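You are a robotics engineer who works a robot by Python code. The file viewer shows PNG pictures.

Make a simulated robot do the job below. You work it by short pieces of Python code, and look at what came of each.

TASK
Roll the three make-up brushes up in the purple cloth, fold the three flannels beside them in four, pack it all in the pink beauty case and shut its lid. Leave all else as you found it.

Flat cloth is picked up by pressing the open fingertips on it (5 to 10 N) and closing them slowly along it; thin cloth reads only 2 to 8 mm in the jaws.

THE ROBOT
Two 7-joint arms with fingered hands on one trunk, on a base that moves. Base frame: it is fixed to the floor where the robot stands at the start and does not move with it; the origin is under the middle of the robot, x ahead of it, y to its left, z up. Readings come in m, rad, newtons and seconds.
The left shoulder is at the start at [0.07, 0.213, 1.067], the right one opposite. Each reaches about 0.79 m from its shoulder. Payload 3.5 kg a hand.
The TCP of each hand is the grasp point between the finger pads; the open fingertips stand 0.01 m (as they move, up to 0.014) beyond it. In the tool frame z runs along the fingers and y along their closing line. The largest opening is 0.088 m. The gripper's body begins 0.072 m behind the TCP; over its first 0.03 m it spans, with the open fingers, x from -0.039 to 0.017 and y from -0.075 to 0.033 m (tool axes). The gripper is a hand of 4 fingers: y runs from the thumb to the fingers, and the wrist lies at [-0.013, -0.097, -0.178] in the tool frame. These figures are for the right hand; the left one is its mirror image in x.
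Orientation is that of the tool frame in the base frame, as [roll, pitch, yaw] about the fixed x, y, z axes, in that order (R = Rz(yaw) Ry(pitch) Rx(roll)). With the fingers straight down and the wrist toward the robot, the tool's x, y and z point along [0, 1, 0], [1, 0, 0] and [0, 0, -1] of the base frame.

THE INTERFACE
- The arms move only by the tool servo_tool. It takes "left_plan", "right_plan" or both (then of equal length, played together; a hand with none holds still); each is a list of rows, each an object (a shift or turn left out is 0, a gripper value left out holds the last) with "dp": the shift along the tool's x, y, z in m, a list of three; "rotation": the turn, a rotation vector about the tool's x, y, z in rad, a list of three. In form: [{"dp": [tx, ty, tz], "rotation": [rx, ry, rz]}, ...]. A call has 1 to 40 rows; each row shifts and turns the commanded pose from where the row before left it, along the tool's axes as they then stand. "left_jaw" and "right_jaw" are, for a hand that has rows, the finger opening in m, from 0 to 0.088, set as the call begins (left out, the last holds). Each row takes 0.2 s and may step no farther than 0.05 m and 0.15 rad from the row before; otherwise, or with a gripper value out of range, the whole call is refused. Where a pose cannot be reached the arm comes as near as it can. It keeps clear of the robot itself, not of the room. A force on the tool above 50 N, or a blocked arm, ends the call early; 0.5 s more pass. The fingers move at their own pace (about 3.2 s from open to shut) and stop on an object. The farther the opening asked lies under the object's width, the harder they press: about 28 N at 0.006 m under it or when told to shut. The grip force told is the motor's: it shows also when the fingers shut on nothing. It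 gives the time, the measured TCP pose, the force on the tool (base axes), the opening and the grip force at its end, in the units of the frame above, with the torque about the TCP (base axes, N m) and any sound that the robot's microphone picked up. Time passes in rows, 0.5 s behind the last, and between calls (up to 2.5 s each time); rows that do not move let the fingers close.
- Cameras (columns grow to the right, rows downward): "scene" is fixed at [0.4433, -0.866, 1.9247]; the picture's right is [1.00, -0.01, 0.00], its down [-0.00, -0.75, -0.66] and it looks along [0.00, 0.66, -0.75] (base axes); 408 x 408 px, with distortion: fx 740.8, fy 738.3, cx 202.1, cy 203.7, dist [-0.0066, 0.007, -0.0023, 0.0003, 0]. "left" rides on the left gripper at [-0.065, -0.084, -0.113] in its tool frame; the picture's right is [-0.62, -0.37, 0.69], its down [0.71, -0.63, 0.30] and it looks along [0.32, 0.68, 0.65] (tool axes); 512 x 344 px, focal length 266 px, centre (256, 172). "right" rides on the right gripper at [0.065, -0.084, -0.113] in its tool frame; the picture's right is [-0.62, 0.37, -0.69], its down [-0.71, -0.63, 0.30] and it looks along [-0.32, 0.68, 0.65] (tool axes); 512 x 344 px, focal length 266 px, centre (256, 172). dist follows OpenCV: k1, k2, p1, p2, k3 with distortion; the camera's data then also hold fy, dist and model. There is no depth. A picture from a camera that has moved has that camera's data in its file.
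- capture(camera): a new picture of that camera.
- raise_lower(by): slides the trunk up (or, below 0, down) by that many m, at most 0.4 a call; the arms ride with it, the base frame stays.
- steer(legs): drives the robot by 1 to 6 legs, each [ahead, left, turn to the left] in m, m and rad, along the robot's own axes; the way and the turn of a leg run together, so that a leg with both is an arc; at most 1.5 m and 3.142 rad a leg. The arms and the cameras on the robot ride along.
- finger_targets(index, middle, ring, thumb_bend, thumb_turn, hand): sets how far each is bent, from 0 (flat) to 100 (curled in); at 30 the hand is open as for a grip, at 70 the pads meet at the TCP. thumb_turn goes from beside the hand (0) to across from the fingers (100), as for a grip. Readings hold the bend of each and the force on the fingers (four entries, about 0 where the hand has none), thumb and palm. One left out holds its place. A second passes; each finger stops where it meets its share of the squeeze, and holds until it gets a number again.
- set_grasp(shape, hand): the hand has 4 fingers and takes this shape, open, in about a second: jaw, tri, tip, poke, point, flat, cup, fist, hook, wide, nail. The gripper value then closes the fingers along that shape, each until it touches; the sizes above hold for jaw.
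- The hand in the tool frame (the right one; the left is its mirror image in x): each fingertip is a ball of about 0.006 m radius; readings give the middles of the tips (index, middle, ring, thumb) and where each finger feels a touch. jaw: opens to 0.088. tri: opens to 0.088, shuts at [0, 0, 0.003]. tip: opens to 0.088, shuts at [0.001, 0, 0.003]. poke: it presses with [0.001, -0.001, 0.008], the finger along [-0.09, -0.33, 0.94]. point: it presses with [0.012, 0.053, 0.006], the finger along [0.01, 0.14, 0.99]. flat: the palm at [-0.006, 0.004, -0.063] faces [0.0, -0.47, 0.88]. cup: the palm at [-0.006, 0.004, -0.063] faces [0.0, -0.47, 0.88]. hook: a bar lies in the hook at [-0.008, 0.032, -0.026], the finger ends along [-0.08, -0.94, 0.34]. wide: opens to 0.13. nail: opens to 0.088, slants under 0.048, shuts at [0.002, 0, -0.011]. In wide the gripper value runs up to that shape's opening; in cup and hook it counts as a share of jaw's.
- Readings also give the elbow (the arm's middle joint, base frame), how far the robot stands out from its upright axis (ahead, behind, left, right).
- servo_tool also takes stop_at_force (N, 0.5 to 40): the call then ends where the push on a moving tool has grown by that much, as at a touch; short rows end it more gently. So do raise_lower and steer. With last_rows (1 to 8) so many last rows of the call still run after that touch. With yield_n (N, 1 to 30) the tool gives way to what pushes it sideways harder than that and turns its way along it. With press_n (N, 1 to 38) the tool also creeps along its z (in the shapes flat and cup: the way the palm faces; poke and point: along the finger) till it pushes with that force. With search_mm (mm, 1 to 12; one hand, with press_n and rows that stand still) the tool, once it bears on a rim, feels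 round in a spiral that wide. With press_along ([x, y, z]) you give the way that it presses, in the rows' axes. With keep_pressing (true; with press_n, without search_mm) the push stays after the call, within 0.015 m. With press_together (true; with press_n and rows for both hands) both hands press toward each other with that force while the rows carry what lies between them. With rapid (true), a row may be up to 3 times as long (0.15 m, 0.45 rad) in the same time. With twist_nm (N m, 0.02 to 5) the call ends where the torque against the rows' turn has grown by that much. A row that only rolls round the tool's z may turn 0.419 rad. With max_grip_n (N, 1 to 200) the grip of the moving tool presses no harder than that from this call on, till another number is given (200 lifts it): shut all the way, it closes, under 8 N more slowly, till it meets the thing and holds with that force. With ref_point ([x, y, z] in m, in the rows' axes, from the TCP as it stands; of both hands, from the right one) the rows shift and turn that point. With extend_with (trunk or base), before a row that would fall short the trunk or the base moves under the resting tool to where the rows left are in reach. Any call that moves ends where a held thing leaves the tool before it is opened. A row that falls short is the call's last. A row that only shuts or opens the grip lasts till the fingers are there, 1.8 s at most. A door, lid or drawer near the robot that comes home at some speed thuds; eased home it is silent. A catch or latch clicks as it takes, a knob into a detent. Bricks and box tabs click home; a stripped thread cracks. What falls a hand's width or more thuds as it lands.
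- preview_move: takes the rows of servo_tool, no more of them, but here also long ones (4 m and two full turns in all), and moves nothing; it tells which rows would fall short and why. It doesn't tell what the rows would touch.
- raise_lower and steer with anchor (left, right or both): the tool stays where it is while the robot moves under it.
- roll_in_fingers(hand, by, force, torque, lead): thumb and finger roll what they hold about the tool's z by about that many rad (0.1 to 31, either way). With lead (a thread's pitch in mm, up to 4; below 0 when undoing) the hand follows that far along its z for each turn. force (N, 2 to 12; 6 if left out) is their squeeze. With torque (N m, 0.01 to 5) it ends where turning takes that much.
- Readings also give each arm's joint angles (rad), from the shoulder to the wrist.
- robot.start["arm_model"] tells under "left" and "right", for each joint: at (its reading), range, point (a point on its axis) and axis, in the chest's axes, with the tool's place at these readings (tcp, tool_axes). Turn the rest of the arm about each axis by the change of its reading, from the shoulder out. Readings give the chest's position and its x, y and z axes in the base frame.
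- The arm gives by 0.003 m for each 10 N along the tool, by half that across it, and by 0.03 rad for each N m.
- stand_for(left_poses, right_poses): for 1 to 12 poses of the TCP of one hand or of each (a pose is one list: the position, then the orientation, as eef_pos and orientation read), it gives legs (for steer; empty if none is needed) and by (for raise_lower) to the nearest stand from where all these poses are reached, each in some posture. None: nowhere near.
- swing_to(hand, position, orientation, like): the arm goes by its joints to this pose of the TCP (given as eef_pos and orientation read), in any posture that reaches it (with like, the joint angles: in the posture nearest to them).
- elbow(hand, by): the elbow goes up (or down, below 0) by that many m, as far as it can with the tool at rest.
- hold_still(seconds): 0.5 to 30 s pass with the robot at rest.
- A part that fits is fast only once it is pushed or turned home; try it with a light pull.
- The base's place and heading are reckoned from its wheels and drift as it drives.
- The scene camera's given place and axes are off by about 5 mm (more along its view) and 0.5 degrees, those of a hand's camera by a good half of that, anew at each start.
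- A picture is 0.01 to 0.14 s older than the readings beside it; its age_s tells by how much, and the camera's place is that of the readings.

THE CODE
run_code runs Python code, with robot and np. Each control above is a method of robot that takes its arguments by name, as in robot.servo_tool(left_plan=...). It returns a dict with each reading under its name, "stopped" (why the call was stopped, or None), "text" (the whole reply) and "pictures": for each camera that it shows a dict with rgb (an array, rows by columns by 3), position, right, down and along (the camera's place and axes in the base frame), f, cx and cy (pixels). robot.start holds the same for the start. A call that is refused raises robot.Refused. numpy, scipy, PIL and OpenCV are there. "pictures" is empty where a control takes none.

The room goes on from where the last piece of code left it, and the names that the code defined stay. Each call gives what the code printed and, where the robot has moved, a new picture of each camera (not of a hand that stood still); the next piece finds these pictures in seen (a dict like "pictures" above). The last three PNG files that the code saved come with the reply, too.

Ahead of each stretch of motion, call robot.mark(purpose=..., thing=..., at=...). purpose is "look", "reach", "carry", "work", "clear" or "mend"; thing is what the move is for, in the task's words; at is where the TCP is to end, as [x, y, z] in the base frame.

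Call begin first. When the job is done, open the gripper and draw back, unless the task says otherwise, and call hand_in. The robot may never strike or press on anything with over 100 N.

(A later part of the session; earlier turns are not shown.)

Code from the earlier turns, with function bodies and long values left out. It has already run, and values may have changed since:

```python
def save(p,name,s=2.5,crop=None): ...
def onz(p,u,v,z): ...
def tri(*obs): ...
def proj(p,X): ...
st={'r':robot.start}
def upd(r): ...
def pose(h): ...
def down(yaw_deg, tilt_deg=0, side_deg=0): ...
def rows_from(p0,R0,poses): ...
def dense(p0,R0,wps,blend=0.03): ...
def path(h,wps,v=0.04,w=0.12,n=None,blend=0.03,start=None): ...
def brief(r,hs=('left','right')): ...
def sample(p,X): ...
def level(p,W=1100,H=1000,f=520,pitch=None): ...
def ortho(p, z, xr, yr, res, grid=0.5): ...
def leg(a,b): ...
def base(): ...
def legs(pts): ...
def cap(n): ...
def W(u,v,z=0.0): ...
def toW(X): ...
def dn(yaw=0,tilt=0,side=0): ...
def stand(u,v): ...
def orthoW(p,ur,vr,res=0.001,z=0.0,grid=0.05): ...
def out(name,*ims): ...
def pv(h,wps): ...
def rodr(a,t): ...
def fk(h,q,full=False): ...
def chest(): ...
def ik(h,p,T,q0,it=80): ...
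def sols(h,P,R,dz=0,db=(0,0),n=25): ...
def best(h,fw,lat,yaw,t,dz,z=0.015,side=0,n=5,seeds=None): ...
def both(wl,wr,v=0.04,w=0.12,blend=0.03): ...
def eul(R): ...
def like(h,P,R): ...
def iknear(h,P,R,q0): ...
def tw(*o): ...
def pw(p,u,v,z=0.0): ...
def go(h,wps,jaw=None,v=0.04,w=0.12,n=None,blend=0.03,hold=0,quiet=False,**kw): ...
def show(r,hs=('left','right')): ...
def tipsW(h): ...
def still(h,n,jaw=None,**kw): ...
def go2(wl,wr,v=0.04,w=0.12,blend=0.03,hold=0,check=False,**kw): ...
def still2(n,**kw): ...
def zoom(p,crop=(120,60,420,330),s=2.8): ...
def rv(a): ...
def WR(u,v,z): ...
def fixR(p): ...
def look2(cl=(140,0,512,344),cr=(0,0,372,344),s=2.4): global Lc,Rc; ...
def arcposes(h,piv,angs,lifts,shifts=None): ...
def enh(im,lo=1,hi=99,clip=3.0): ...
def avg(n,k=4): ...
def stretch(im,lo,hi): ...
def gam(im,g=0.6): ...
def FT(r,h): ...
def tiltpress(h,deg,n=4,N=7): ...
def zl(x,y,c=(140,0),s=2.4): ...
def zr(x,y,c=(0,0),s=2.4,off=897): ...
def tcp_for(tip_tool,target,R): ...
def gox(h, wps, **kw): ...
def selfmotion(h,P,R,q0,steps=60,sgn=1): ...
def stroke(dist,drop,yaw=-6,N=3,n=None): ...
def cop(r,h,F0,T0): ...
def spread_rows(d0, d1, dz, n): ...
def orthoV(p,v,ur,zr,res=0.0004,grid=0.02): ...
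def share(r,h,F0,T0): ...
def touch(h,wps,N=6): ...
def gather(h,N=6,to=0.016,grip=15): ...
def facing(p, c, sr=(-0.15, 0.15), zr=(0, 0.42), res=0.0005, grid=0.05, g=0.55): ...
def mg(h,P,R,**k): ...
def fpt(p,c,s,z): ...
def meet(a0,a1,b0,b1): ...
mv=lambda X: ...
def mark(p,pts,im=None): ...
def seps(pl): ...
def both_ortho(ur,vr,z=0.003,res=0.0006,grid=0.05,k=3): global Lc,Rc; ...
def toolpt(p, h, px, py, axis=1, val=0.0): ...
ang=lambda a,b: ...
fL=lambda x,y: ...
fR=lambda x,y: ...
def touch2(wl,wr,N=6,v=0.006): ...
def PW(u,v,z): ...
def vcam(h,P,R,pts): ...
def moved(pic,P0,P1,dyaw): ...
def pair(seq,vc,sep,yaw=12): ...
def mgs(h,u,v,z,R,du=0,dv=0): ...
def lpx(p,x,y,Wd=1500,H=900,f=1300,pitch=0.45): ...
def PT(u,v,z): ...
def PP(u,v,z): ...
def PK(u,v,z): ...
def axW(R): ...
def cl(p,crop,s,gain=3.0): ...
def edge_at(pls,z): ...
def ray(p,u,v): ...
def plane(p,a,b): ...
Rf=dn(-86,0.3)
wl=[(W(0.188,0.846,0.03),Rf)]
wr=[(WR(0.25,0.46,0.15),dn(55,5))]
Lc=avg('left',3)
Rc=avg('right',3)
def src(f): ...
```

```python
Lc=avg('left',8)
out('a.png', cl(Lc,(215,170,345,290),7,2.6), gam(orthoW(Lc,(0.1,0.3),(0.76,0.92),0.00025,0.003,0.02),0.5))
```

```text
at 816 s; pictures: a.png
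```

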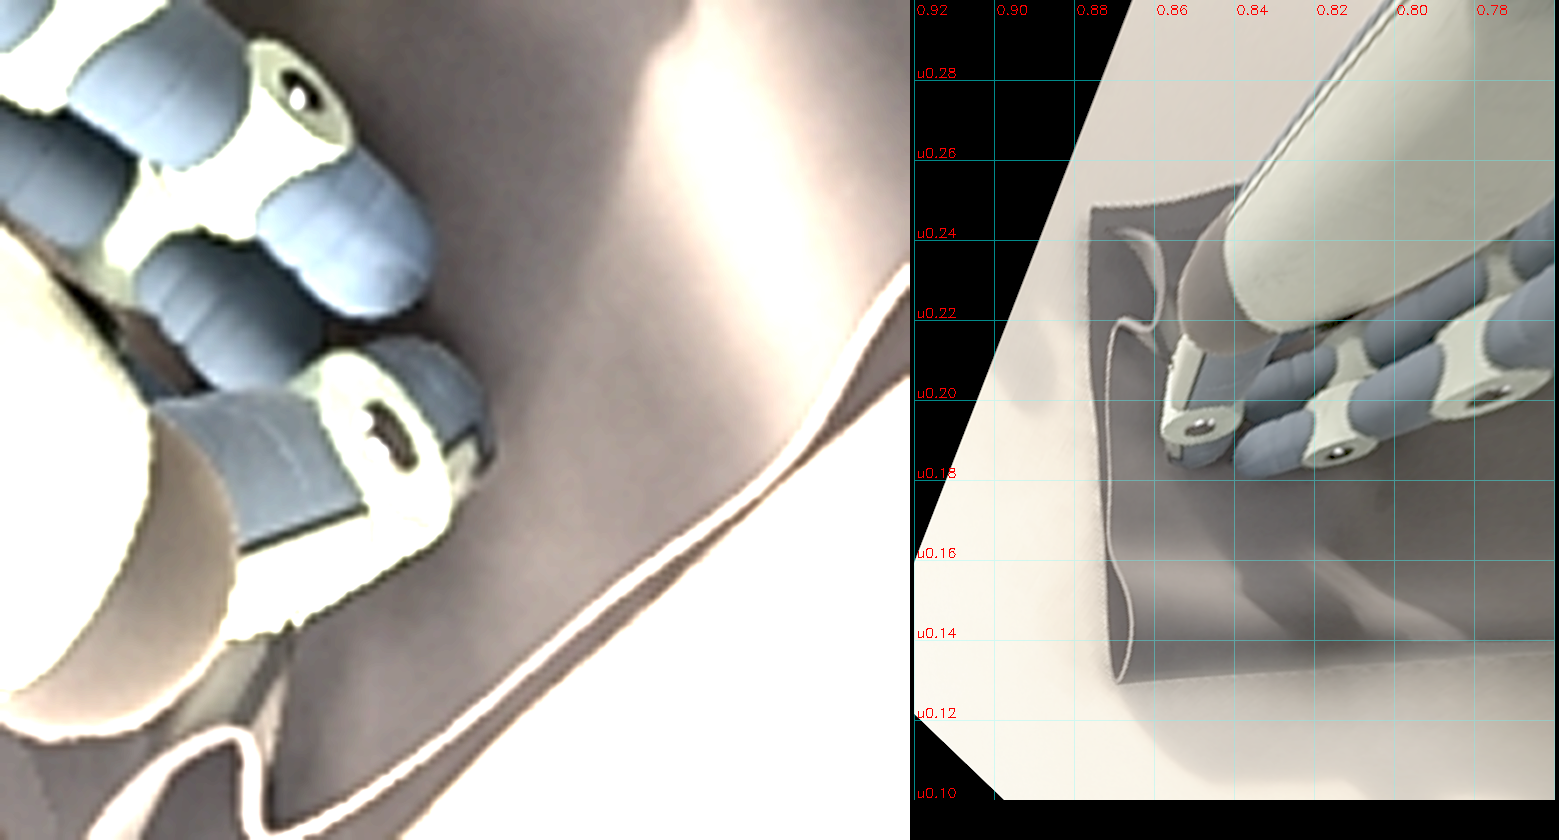

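```python
robot.mark(purpose='mend',thing='black flannel',at=[float(x) for x in W(0.188,0.840,0.008)])
r=go('left',[(W(0.188,0.844,0.024),Rf)],v=0.008,quiet=True)
r=go('left',[(W(0.188,0.840,0.022),Rf)],jaw=0.044,v=0.002,hold=3)
print(tipsW('left'))
r=touch('left',[(W(0.188,0.840,0.004),Rf)],6)
print(tipsW('left'))
L1=avg('left',2)
r=gather('left',6,0.016,10)
print(tipsW('left'))
Lc=avg('left',3)
out('a.png', cl(L1,(180,130,400,330),4,2.6), cl(Lc,(180,130,400,330),4,2.6))
```

```text
t 818.3 stopped: None
  left [0.1882 0.8403 0.0222] F [-0.2  0.  -1. ] gap 0.044 grip 0.1 ff [0.0, 0.1, 0.0, 0.1, 0.1, 0.0] q [ 1.83  0.26  0.19  1.18 -0.52 -0.67 -1.37]
[[0.1853 0.8118 0.0191]
 [0.1981 0.8128 0.0193]
 [0.213  0.8139 0.0221]
 [0.1868 0.8689 0.0206]]
left finger share 0.71 [0.1 0.5 6.3] z [0.0058 0.0058 0.0084 0.0061]
[[0.1856 0.8122 0.0058]
 [0.1992 0.8117 0.0058]
 [0.2132 0.8129 0.0084]
 [0.1864 0.869  0.0061]]
t 823.4 stopped: None
  left [0.1886 0.8384 0.008 ] F [-0.6 -1.6  7.1] gap 0.0108 grip 1.3 ff [0.1, 0.0, 0.1, 0.0, 0.0, 0.1] q [ 1.78  0.26  0.2   1.13 -0.52 -0.66 -1.38]
[[0.184  0.8291 0.0055]
 [0.1983 0.8299 0.0065]
 [0.212  0.8334 0.0084]
 [0.1878 0.8482 0.0052]]
at 824 s; pictures: scene, left, a.png
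```

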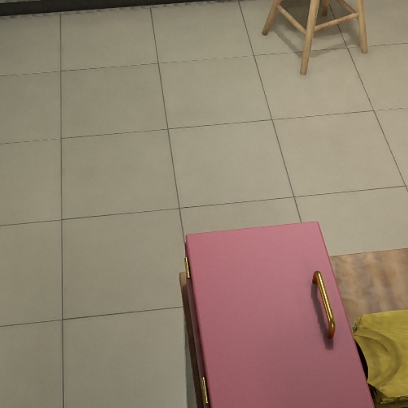

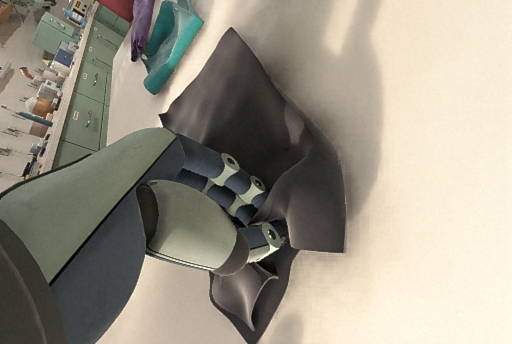

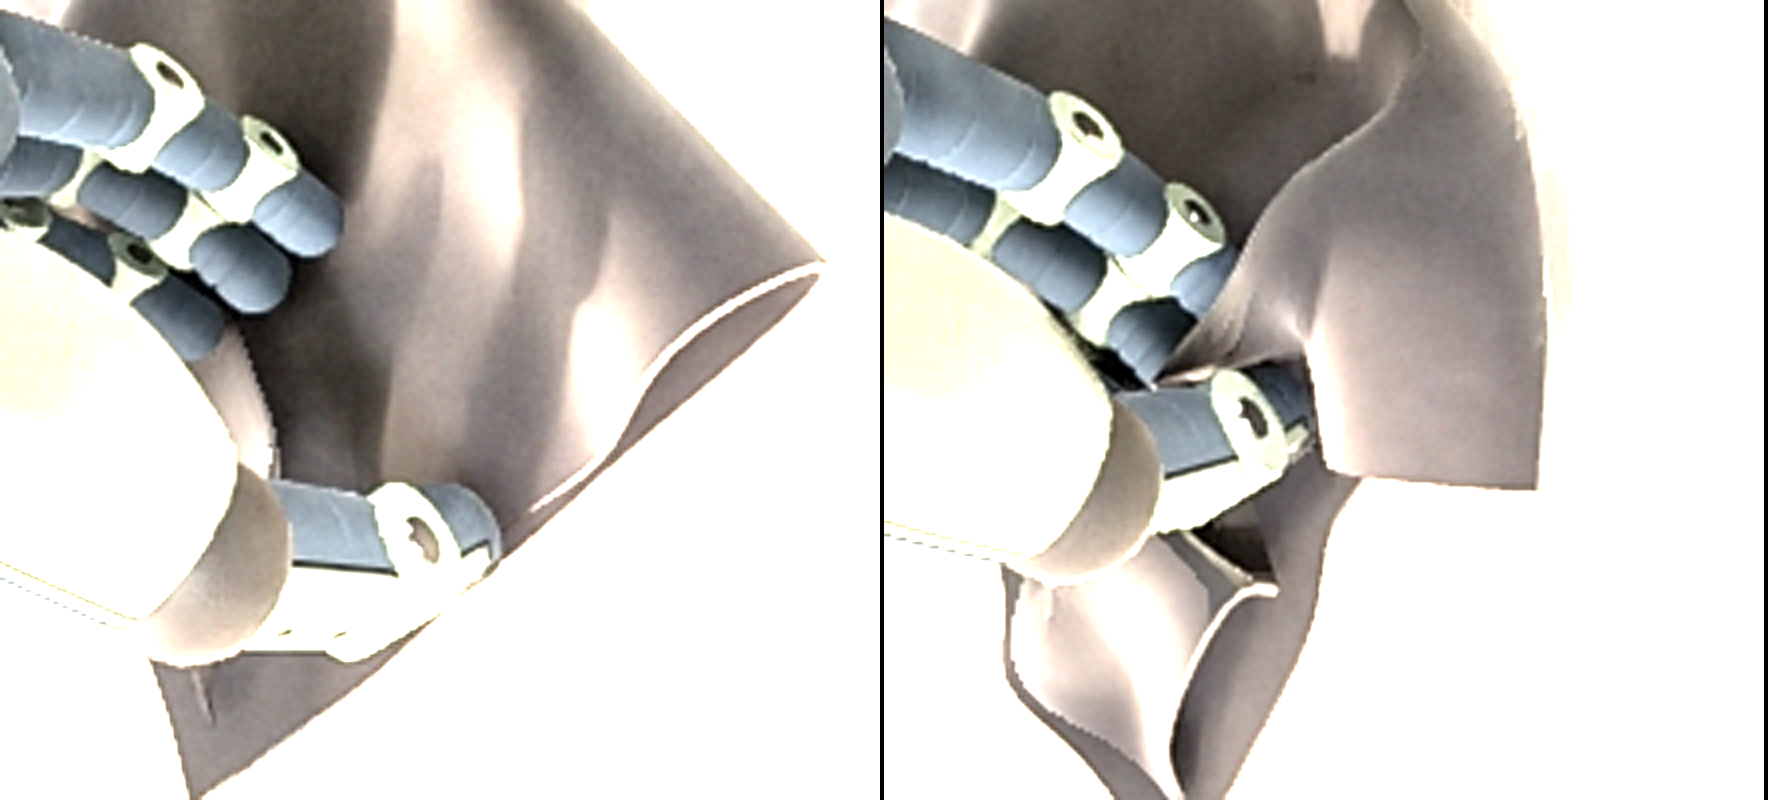

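```python
r=still('left',3,jaw=0,press_n=4,max_grip_n=12)
robot.mark(purpose='work',thing='black flannel',at=[float(x) for x in W(0.2,0.64,0.025)])
r=gox('left',[(W(0.189,0.836,0.028),dn(-86,-1)),(W(0.19,0.825,0.052),dn(-85,-3))],v=0.008,hold=2)
Lc=avg('left',3); Rc=avg('right',3)
out('a.png', cl(Lc,(130,0,450,344),3,2.6), cl(Rc,(0,0,260,200),3,2.6))
```

```text
t 824.8 stopped: None
  left [0.188  0.839  0.0084] F [-0.7 -1.3  3.7] gap 0.0043 grip 11.9 ff [0.0, 0.0, 0.0, 0.0, 0.0, 0.0] q [ 1.79  0.26  0.2   1.14 -0.52 -0.66 -1.38]
t 827.1 stopped: None
  left [0.1897 0.8258 0.0496] F [-0.1 -0.2 -0.9] gap 0.0027 grip 11.8 ff [0.0, 0.0, 0.0, 0.0, 0.0, 0.0] q [ 1.93  0.2   0.17  1.24 -0.46 -0.65 -1.31]
at 827 s; pictures: scene, left, a.png
```

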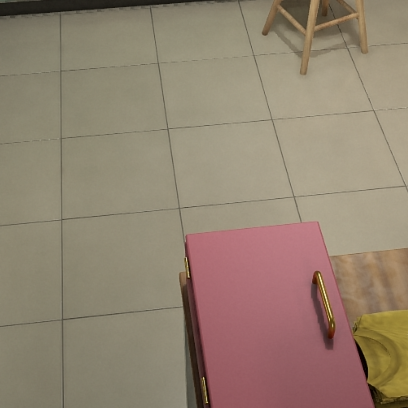

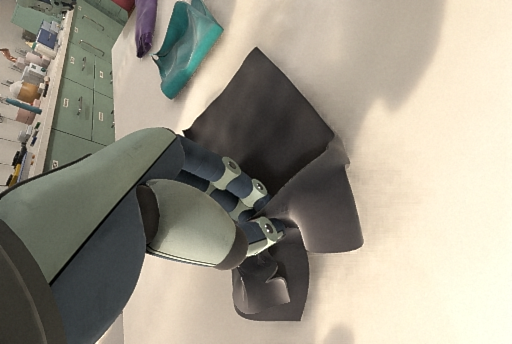

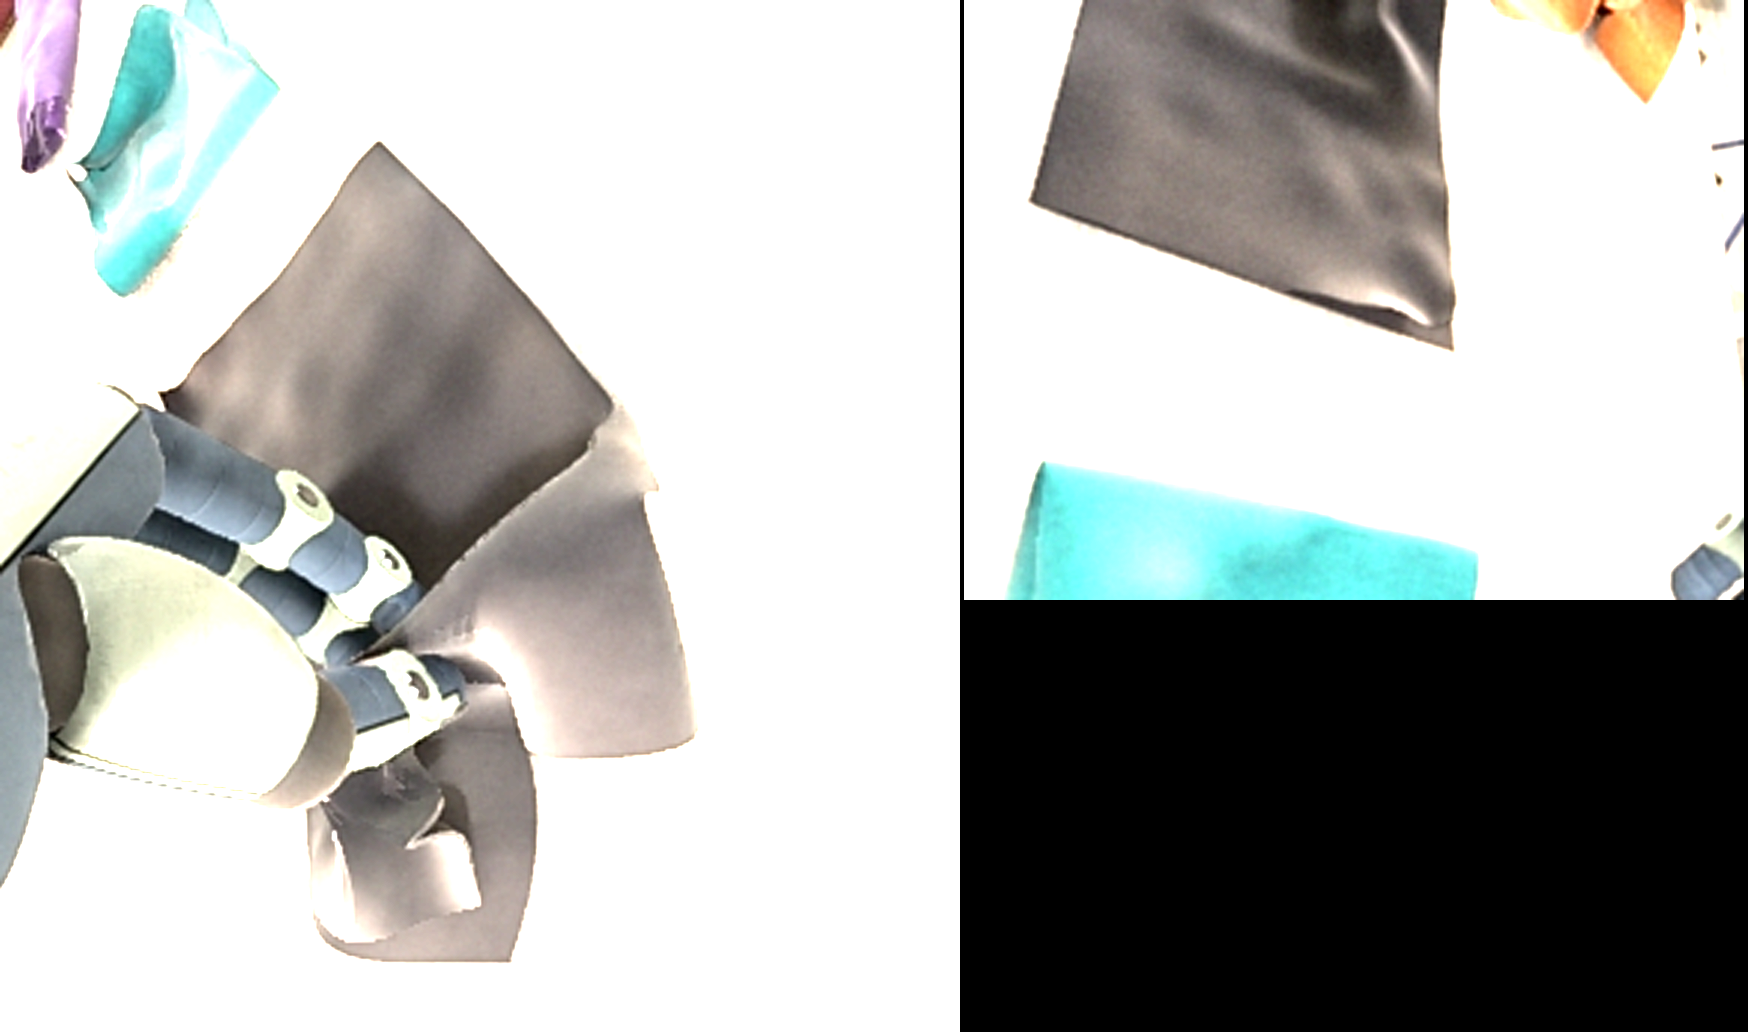

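```python
for z in (0,0.02,0.04): print(z,pw(Lc,300,320.7,z),pw(Lc,361,246,z),pw(Lc,290,302,z))
out('b.png', gam(orthoW(Lc,(0.08,0.34),(0.58,0.94),0.0004,0.003,0.05),0.5), gam(orthoW(Rc,(0.08,0.34),(0.58,0.84),0.0004,0.003,0.05),0.5))
```

```text
0 [ 0.2294  0.8697 -0.    ] [ 0.1672  0.8524 -0.    ] [ 0.231   0.8569 -0.    ]
0.02 [0.2161 0.8731 0.02  ] [0.1613 0.8578 0.02  ] [0.2175 0.8617 0.02  ]
0.04 [0.2027 0.8764 0.04  ] [0.1555 0.8632 0.04  ] [0.2039 0.8666 0.04  ]
at 827 s; pictures: b.png
```

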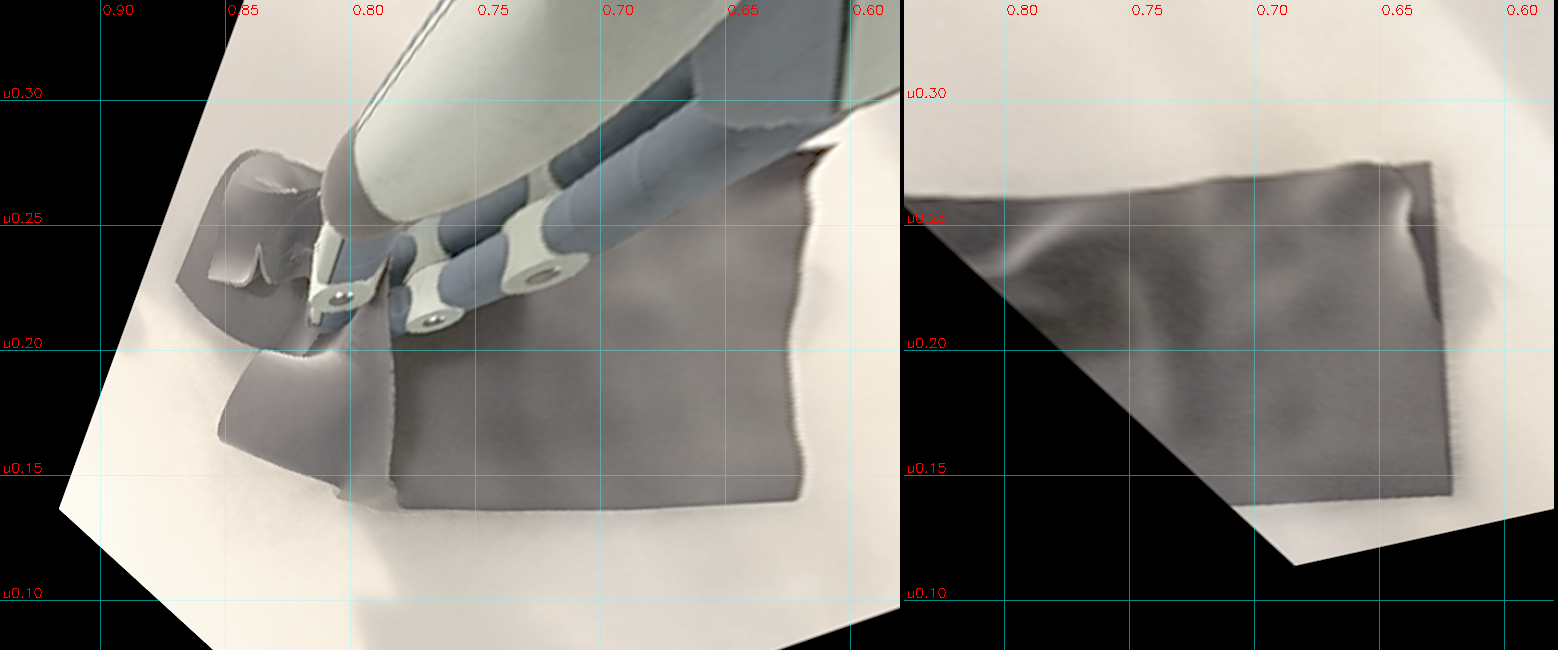

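```python
for v_,y_,t_ in [(0.66,-85,-19),(0.66,-85,-10),(0.66,-80,-15),(0.63,-85,-5),(0.61,-85,0),(0.61,-80,0),(0.61,-85,8),(0.60,-82,10)]:
    print(v_,y_,t_,mg('left',W(0.203,v_,0.022),dn(y_,t_)))
```

```text
0.66 -85 -19 (0.12, array([ 1.65, -0.28,  0.52,  0.65,  0.32, -0.86, -1.45]))
0.66 -85 -10 (0.24, array([ 1.7 , -0.16,  0.5 ,  0.83,  0.03, -0.74, -1.31]))
0.66 -80 -15 (0.21, array([ 1.6 , -0.19,  0.88,  0.64,  0.68, -0.68, -1.75]))
0.63 -85 -5 (0.25, array([ 1.63, -0.15,  0.71,  0.76,  0.21, -0.72, -1.49]))
0.61 -85 0 (0.27, array([ 1.55, -0.13,  0.93,  0.7 ,  0.38, -0.68, -1.7 ]))
0.61 -80 0 (0.31, array([ 1.51, -0.09,  1.13,  0.73,  0.58, -0.53, -1.82]))
0.61 -85 8 (0.38, array([ 1.52, -0.02,  0.97,  0.8 ,  0.23, -0.64, -1.69]))
0.6 -82 10 (0.38, array([ 1.53, -0.02,  0.91,  0.85,  0.11, -0.57, -1.56]))
at 827 s; pictures: none, as the robot has not moved
```

```python
wp=[(W(0.192,0.79,0.088),dn(-85,-6)),(W(0.195,0.745,0.098),dn(-85,-9)),(W(0.198,0.705,0.083),dn(-85,-12)),(W(0.2,0.68,0.055),dn(-85,-14))]
r=gox('left',wp,v=0.014,hold=2)
Lc=avg('left',3); Rc=avg('right',3)
out('a.png', cl(Lc,(130,0,450,344),3,2.6), cl(Rc,(0,0,260,200),3,2.6))
out('b.png', gam(orthoW(Lc,(0.08,0.34),(0.56,0.88),0.0004,0.005,0.05),0.5), gam(orthoW(Rc,(0.08,0.34),(0.56,0.84),0.0004,0.005,0.05),0.5))
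```

```text
t 831.3 stopped: None
  left [0.2005 0.6805 0.0546] F [-0.2 -0.1 -0.9] gap 0.0027 grip 12.1 ff [0.1, 0.0, 0.0, 0.0, 0.0, 0.1] q [ 1.87 -0.2   0.27  0.96 -0.24 -0.74 -1.05]
at 831 s; pictures: scene, left, a.png, b.png
```

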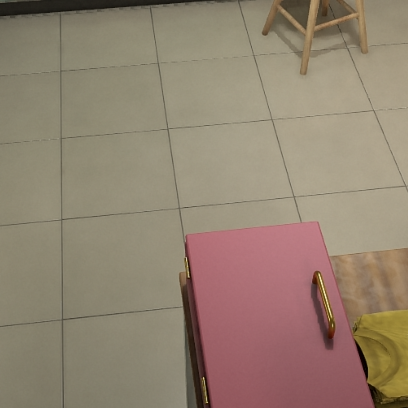

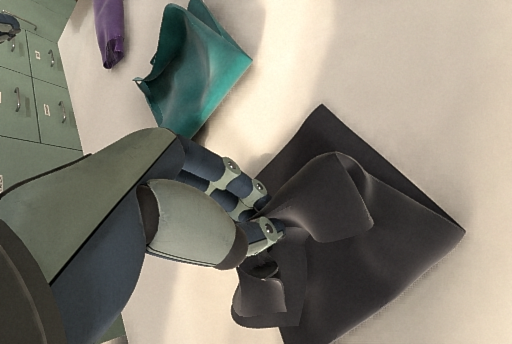

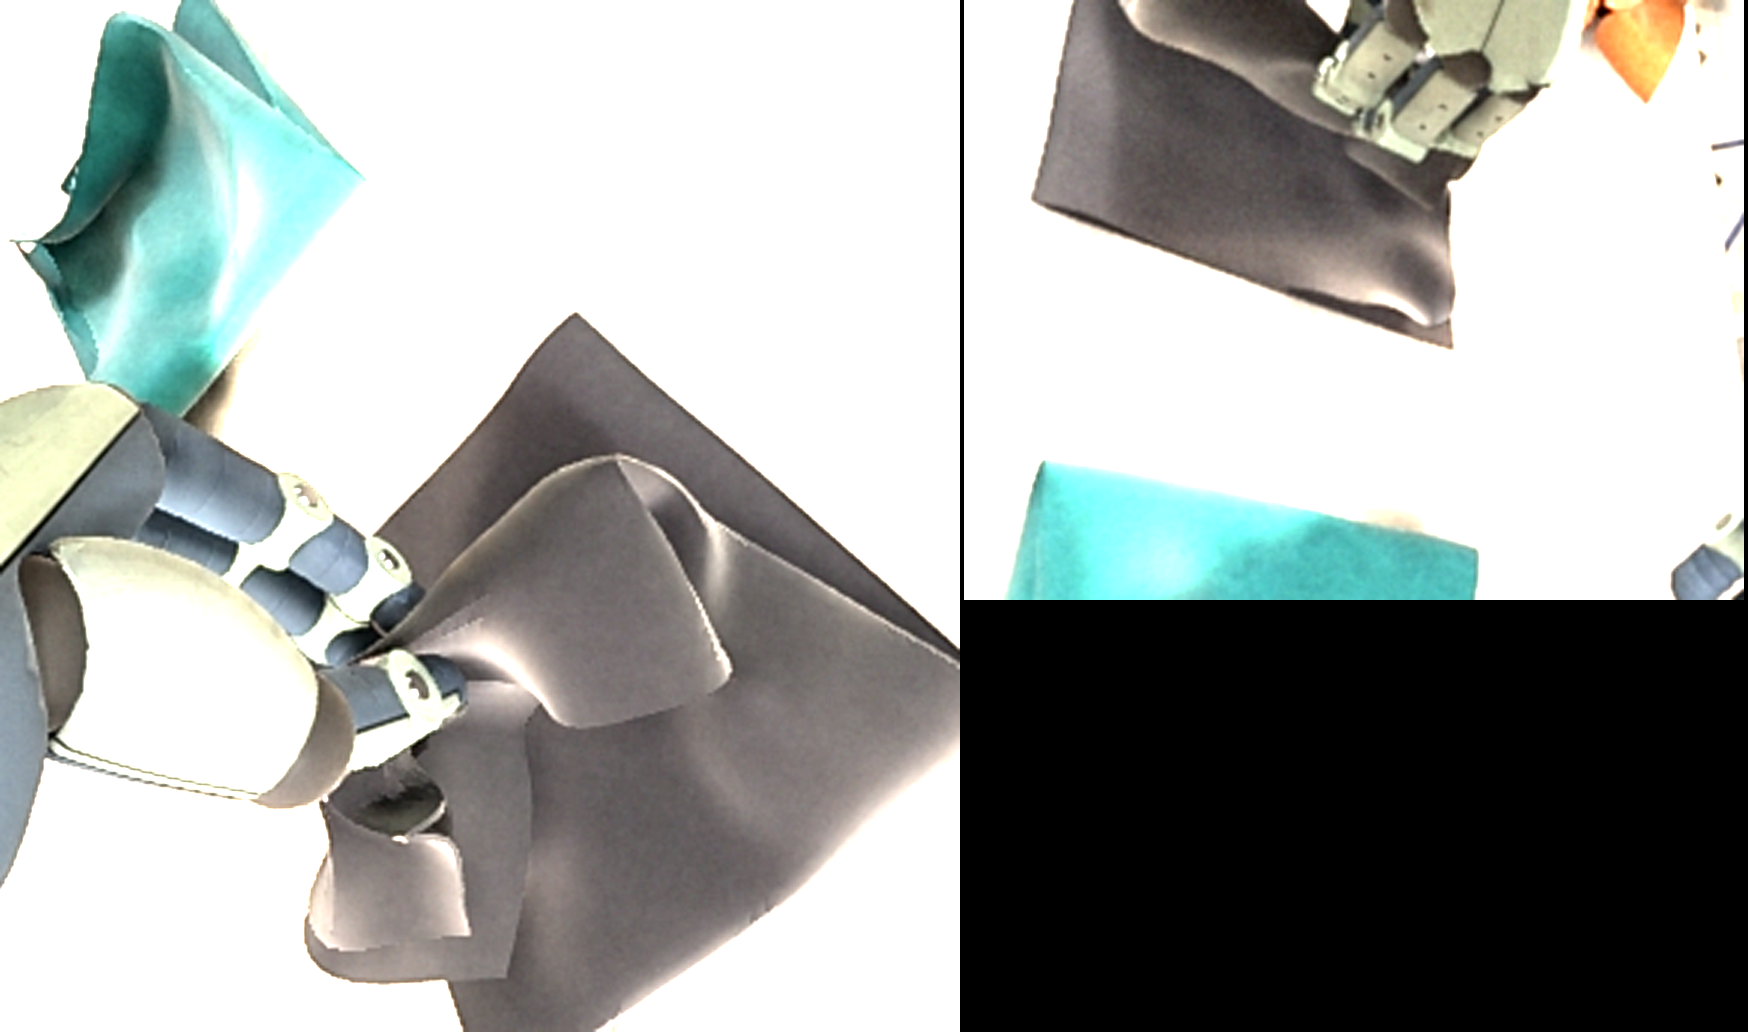

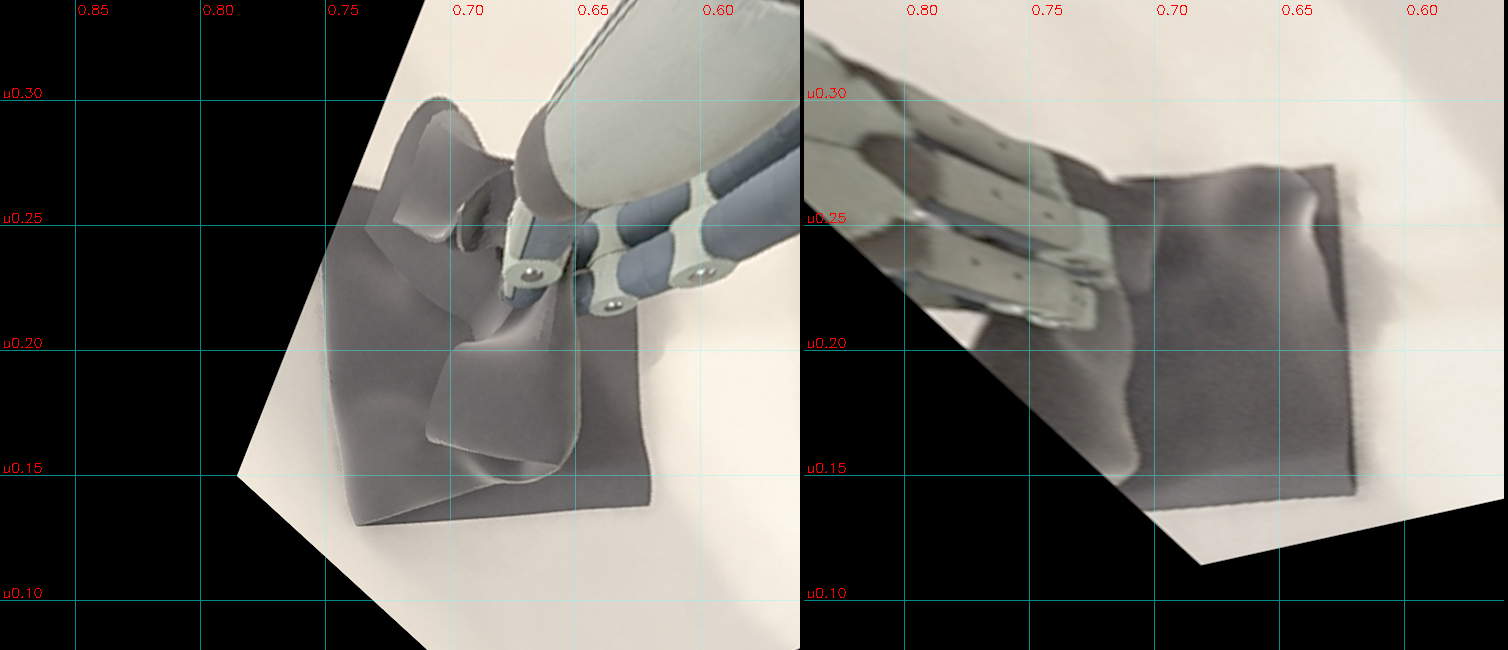

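```python
r=gox('left',[(W(0.202,0.668,0.038),dn(-85,-10)),(W(0.203,0.663,0.024),dn(-85,-6))],v=0.008)
robot.mark(purpose='clear',thing='black flannel',at=[float(x) for x in W(0.203,0.68,0.06)])
r=go('left',[(W(0.203,0.668,0.027),dn(-85,-6))],jaw=0.05,v=0.002,hold=5)
L1=avg('left',2)
r=go('left',[(W(0.203,0.685,0.065),dn(-85,-3))],v=0.012,hold=2)
Lc=avg('left',3); Rc=avg('right',3)
out('a.png', cl(L1,(130,0,480,344),2.4,2.6), cl(Lc,(130,0,480,344),2.4,2.6))
out('b.png', cl(Rc,(0,0,260,200),3,2.6), gam(orthoW(Lc,(0.08,0.34),(0.56,0.80),0.0004,0.005,0.05),0.5))
```

```text
t 832.8 stopped: None
  left [0.2035 0.6629 0.0246] F [-0.4  0.2 -0.7] gap 0.0027 grip 12.2 ff [0.1, 0.0, 0.0, 0.0, 0.1, 0.1] q [ 1.74 -0.16  0.32  0.89 -0.3  -0.67 -1.08]
t 834.9 stopped: None
  left [0.2019 0.6687 0.0259] F [-0.2 -0.2 -0.9] gap 0.0502 grip 0.0 ff [0.0, 0.1, 0.0, 0.0, 0.0, 0.0] q [ 1.76 -0.14  0.31  0.93 -0.31 -0.66 -1.09]
t 836.6 stopped: None
  left [0.2027 0.6849 0.0656] F [-0.1 -0.3 -1. ] gap 0.0502 grip 0.0 ff [0.0, 0.1, 0.0, 0.1, 0.1, 0.1] q [ 1.88 -0.07  0.32  1.06 -0.36 -0.64 -1.09]
at 837 s; pictures: scene, left, a.png, b.png
```

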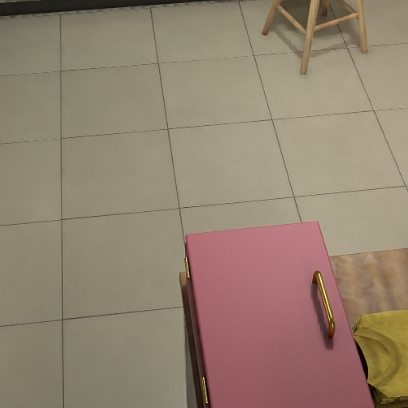

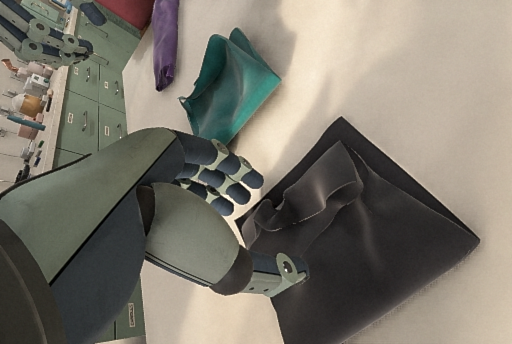

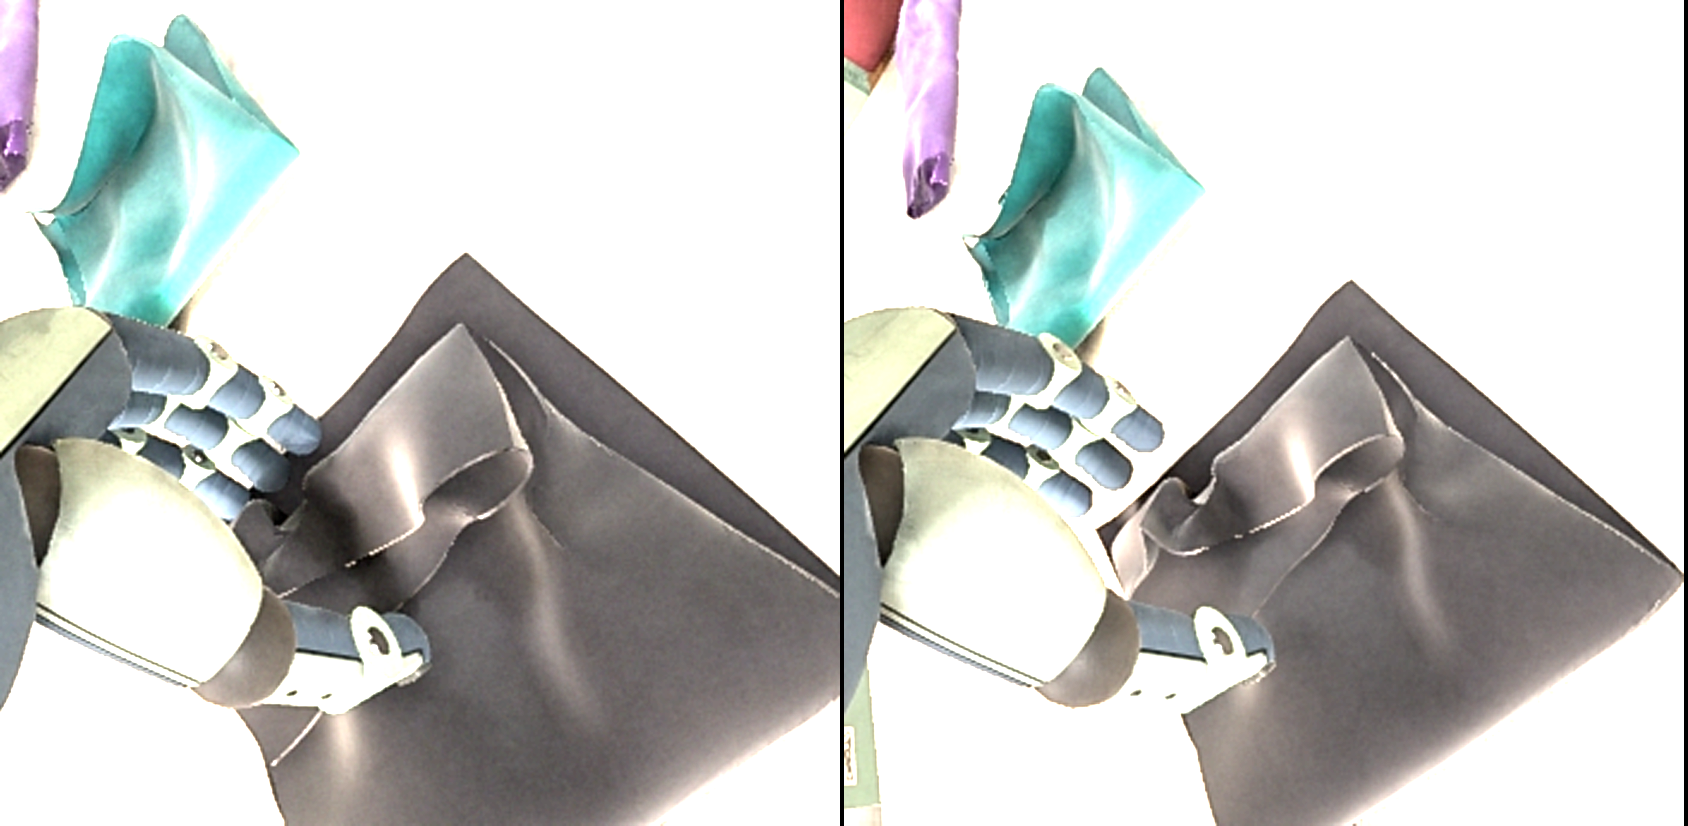

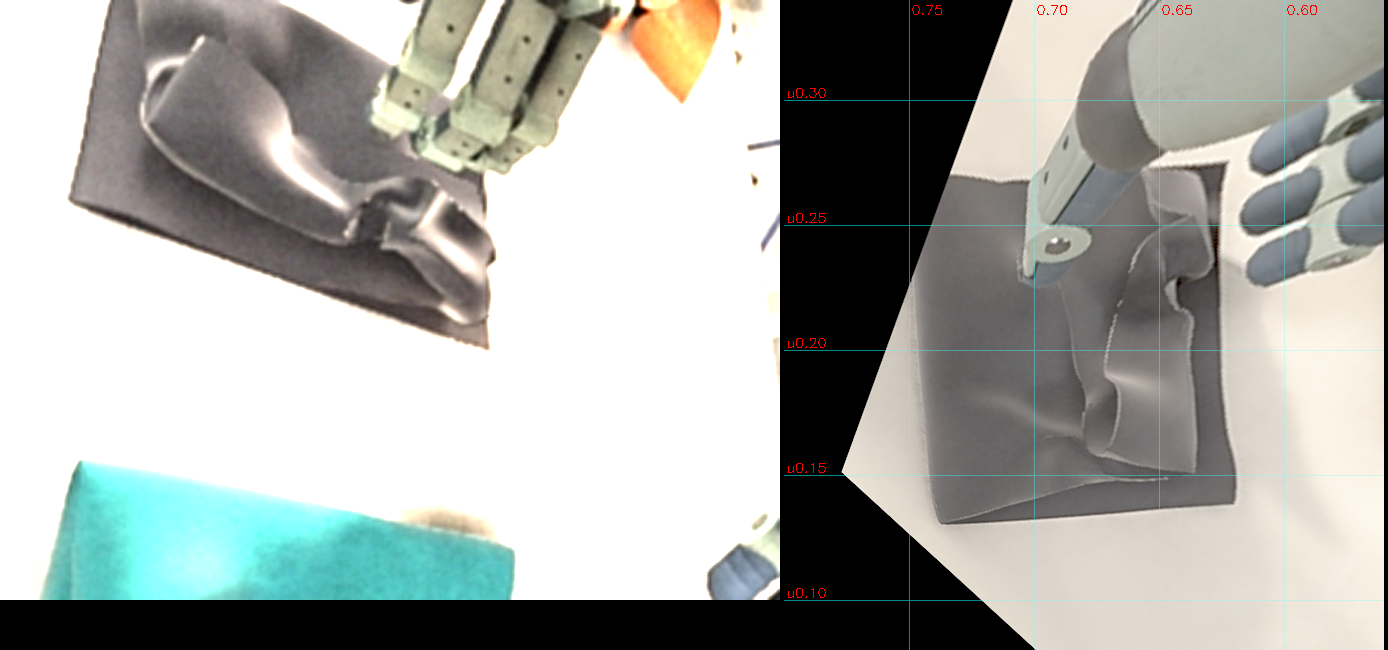

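```python
def z1(x,y): return (L1,130+x/2.4,y/2.4)
def z2(x,y): return (Lc,130+(x-844)/2.4,y/2.4)
print('loop tip',tw(z1(530,455),z2(1400,440)))
print('upper kink',tw(z1(422,527),z2(1312,497)))
print('lower kink',tw(z1(468,516),z2(1348,490)))
print('ridge near end',tw(z1(461,324),z2(1347,338)))
print('ridge kink',tw(z1(305,470),z2(1215,460)))
print('lower right near corner',tw(z1(466,254),z2(1351,281)))
Lc=avg('left',8)
out('a.png', cl(Lc,(225,105,400,300),5.4,2.8), cl(avg('right',8),(20,0,180,125),6,2.8))
```

```text
loop tip (array([0.1545, 0.6853, 0.0265]), [0.0006, 0.0006])
upper kink (array([0.1844, 0.6797, 0.02  ]), [0.0007, 0.0007])
lower kink (array([0.1765, 0.6816, 0.0131]), [0.0008, 0.0008])
ridge near end (array([ 0.154 ,  0.6239, -0.0143]), [0.0001, 0.0001])
ridge kink (array([0.2125, 0.6379, 0.0059]), [0.0004, 0.0004])
lower right near corner (array([ 0.1397,  0.6088, -0.0114]), [0.0002, 0.0002])
at 837 s; pictures: a.png
```

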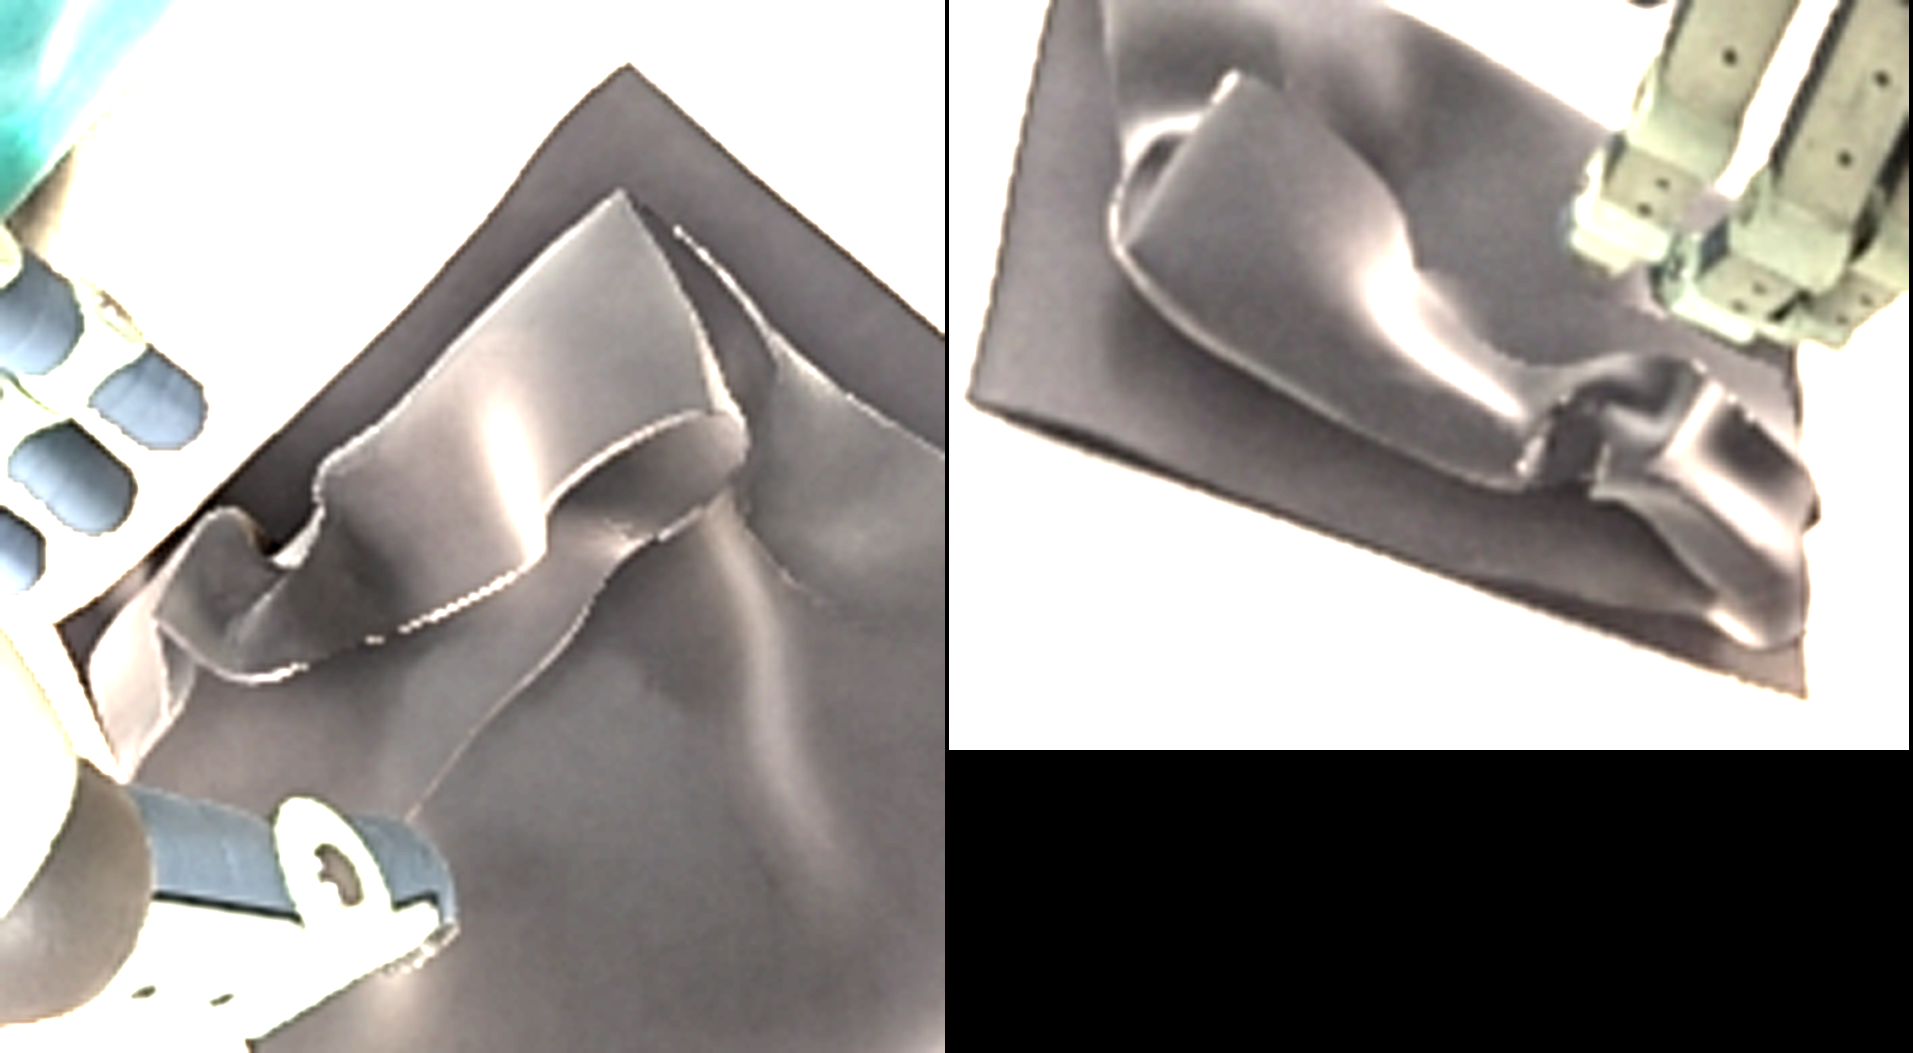

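```python
Rc=avg('right',8)
out('b.png', cl({'rgb':orthoW(Lc,(0.11,0.30),(0.59,0.77),0.00025,0.004,0.02)},(0,0,720,760),1,2.2) if False else gam(orthoW(Lc,(0.11,0.30),(0.59,0.77),0.00025,0.004,0.02),0.45), gam(orthoW(Rc,(0.11,0.30),(0.59,0.77),0.00025,0.004,0.02),0.45))
def zl(x,y): return (Lc,225+x/5.4,105+y/5.4)
def zr(x,y): return (Rc,20+(x-949)/6,y/6)
print('ridge near end',tw(zl(620,190),zr(1128,245)))
print('loop tip',tw(zl(725,415),zr(1235,75)))
print('ridge kink',tw(zl(322,470),zr(1530,470)))
print('corner',tw(zl(629,66),zr(970,400)))
print('upper edge kink',tw(zl(545,550),zr(1415,265)))
```

```text
ridge near end (array([0.1516, 0.6469, 0.0202]), [0.0023, 0.0023])
loop tip (array([0.1576, 0.6838, 0.0277]), [0.0021, 0.0021])
ridge kink (array([0.2117, 0.6439, 0.0143]), [0.0028, 0.0028])
corner (array([0.1411, 0.6208, 0.0039]), [0.002, 0.002])
upper edge kink (array([0.1886, 0.6769, 0.0151]), [0.0026, 0.0026])
at 837 s; pictures: b.png
```

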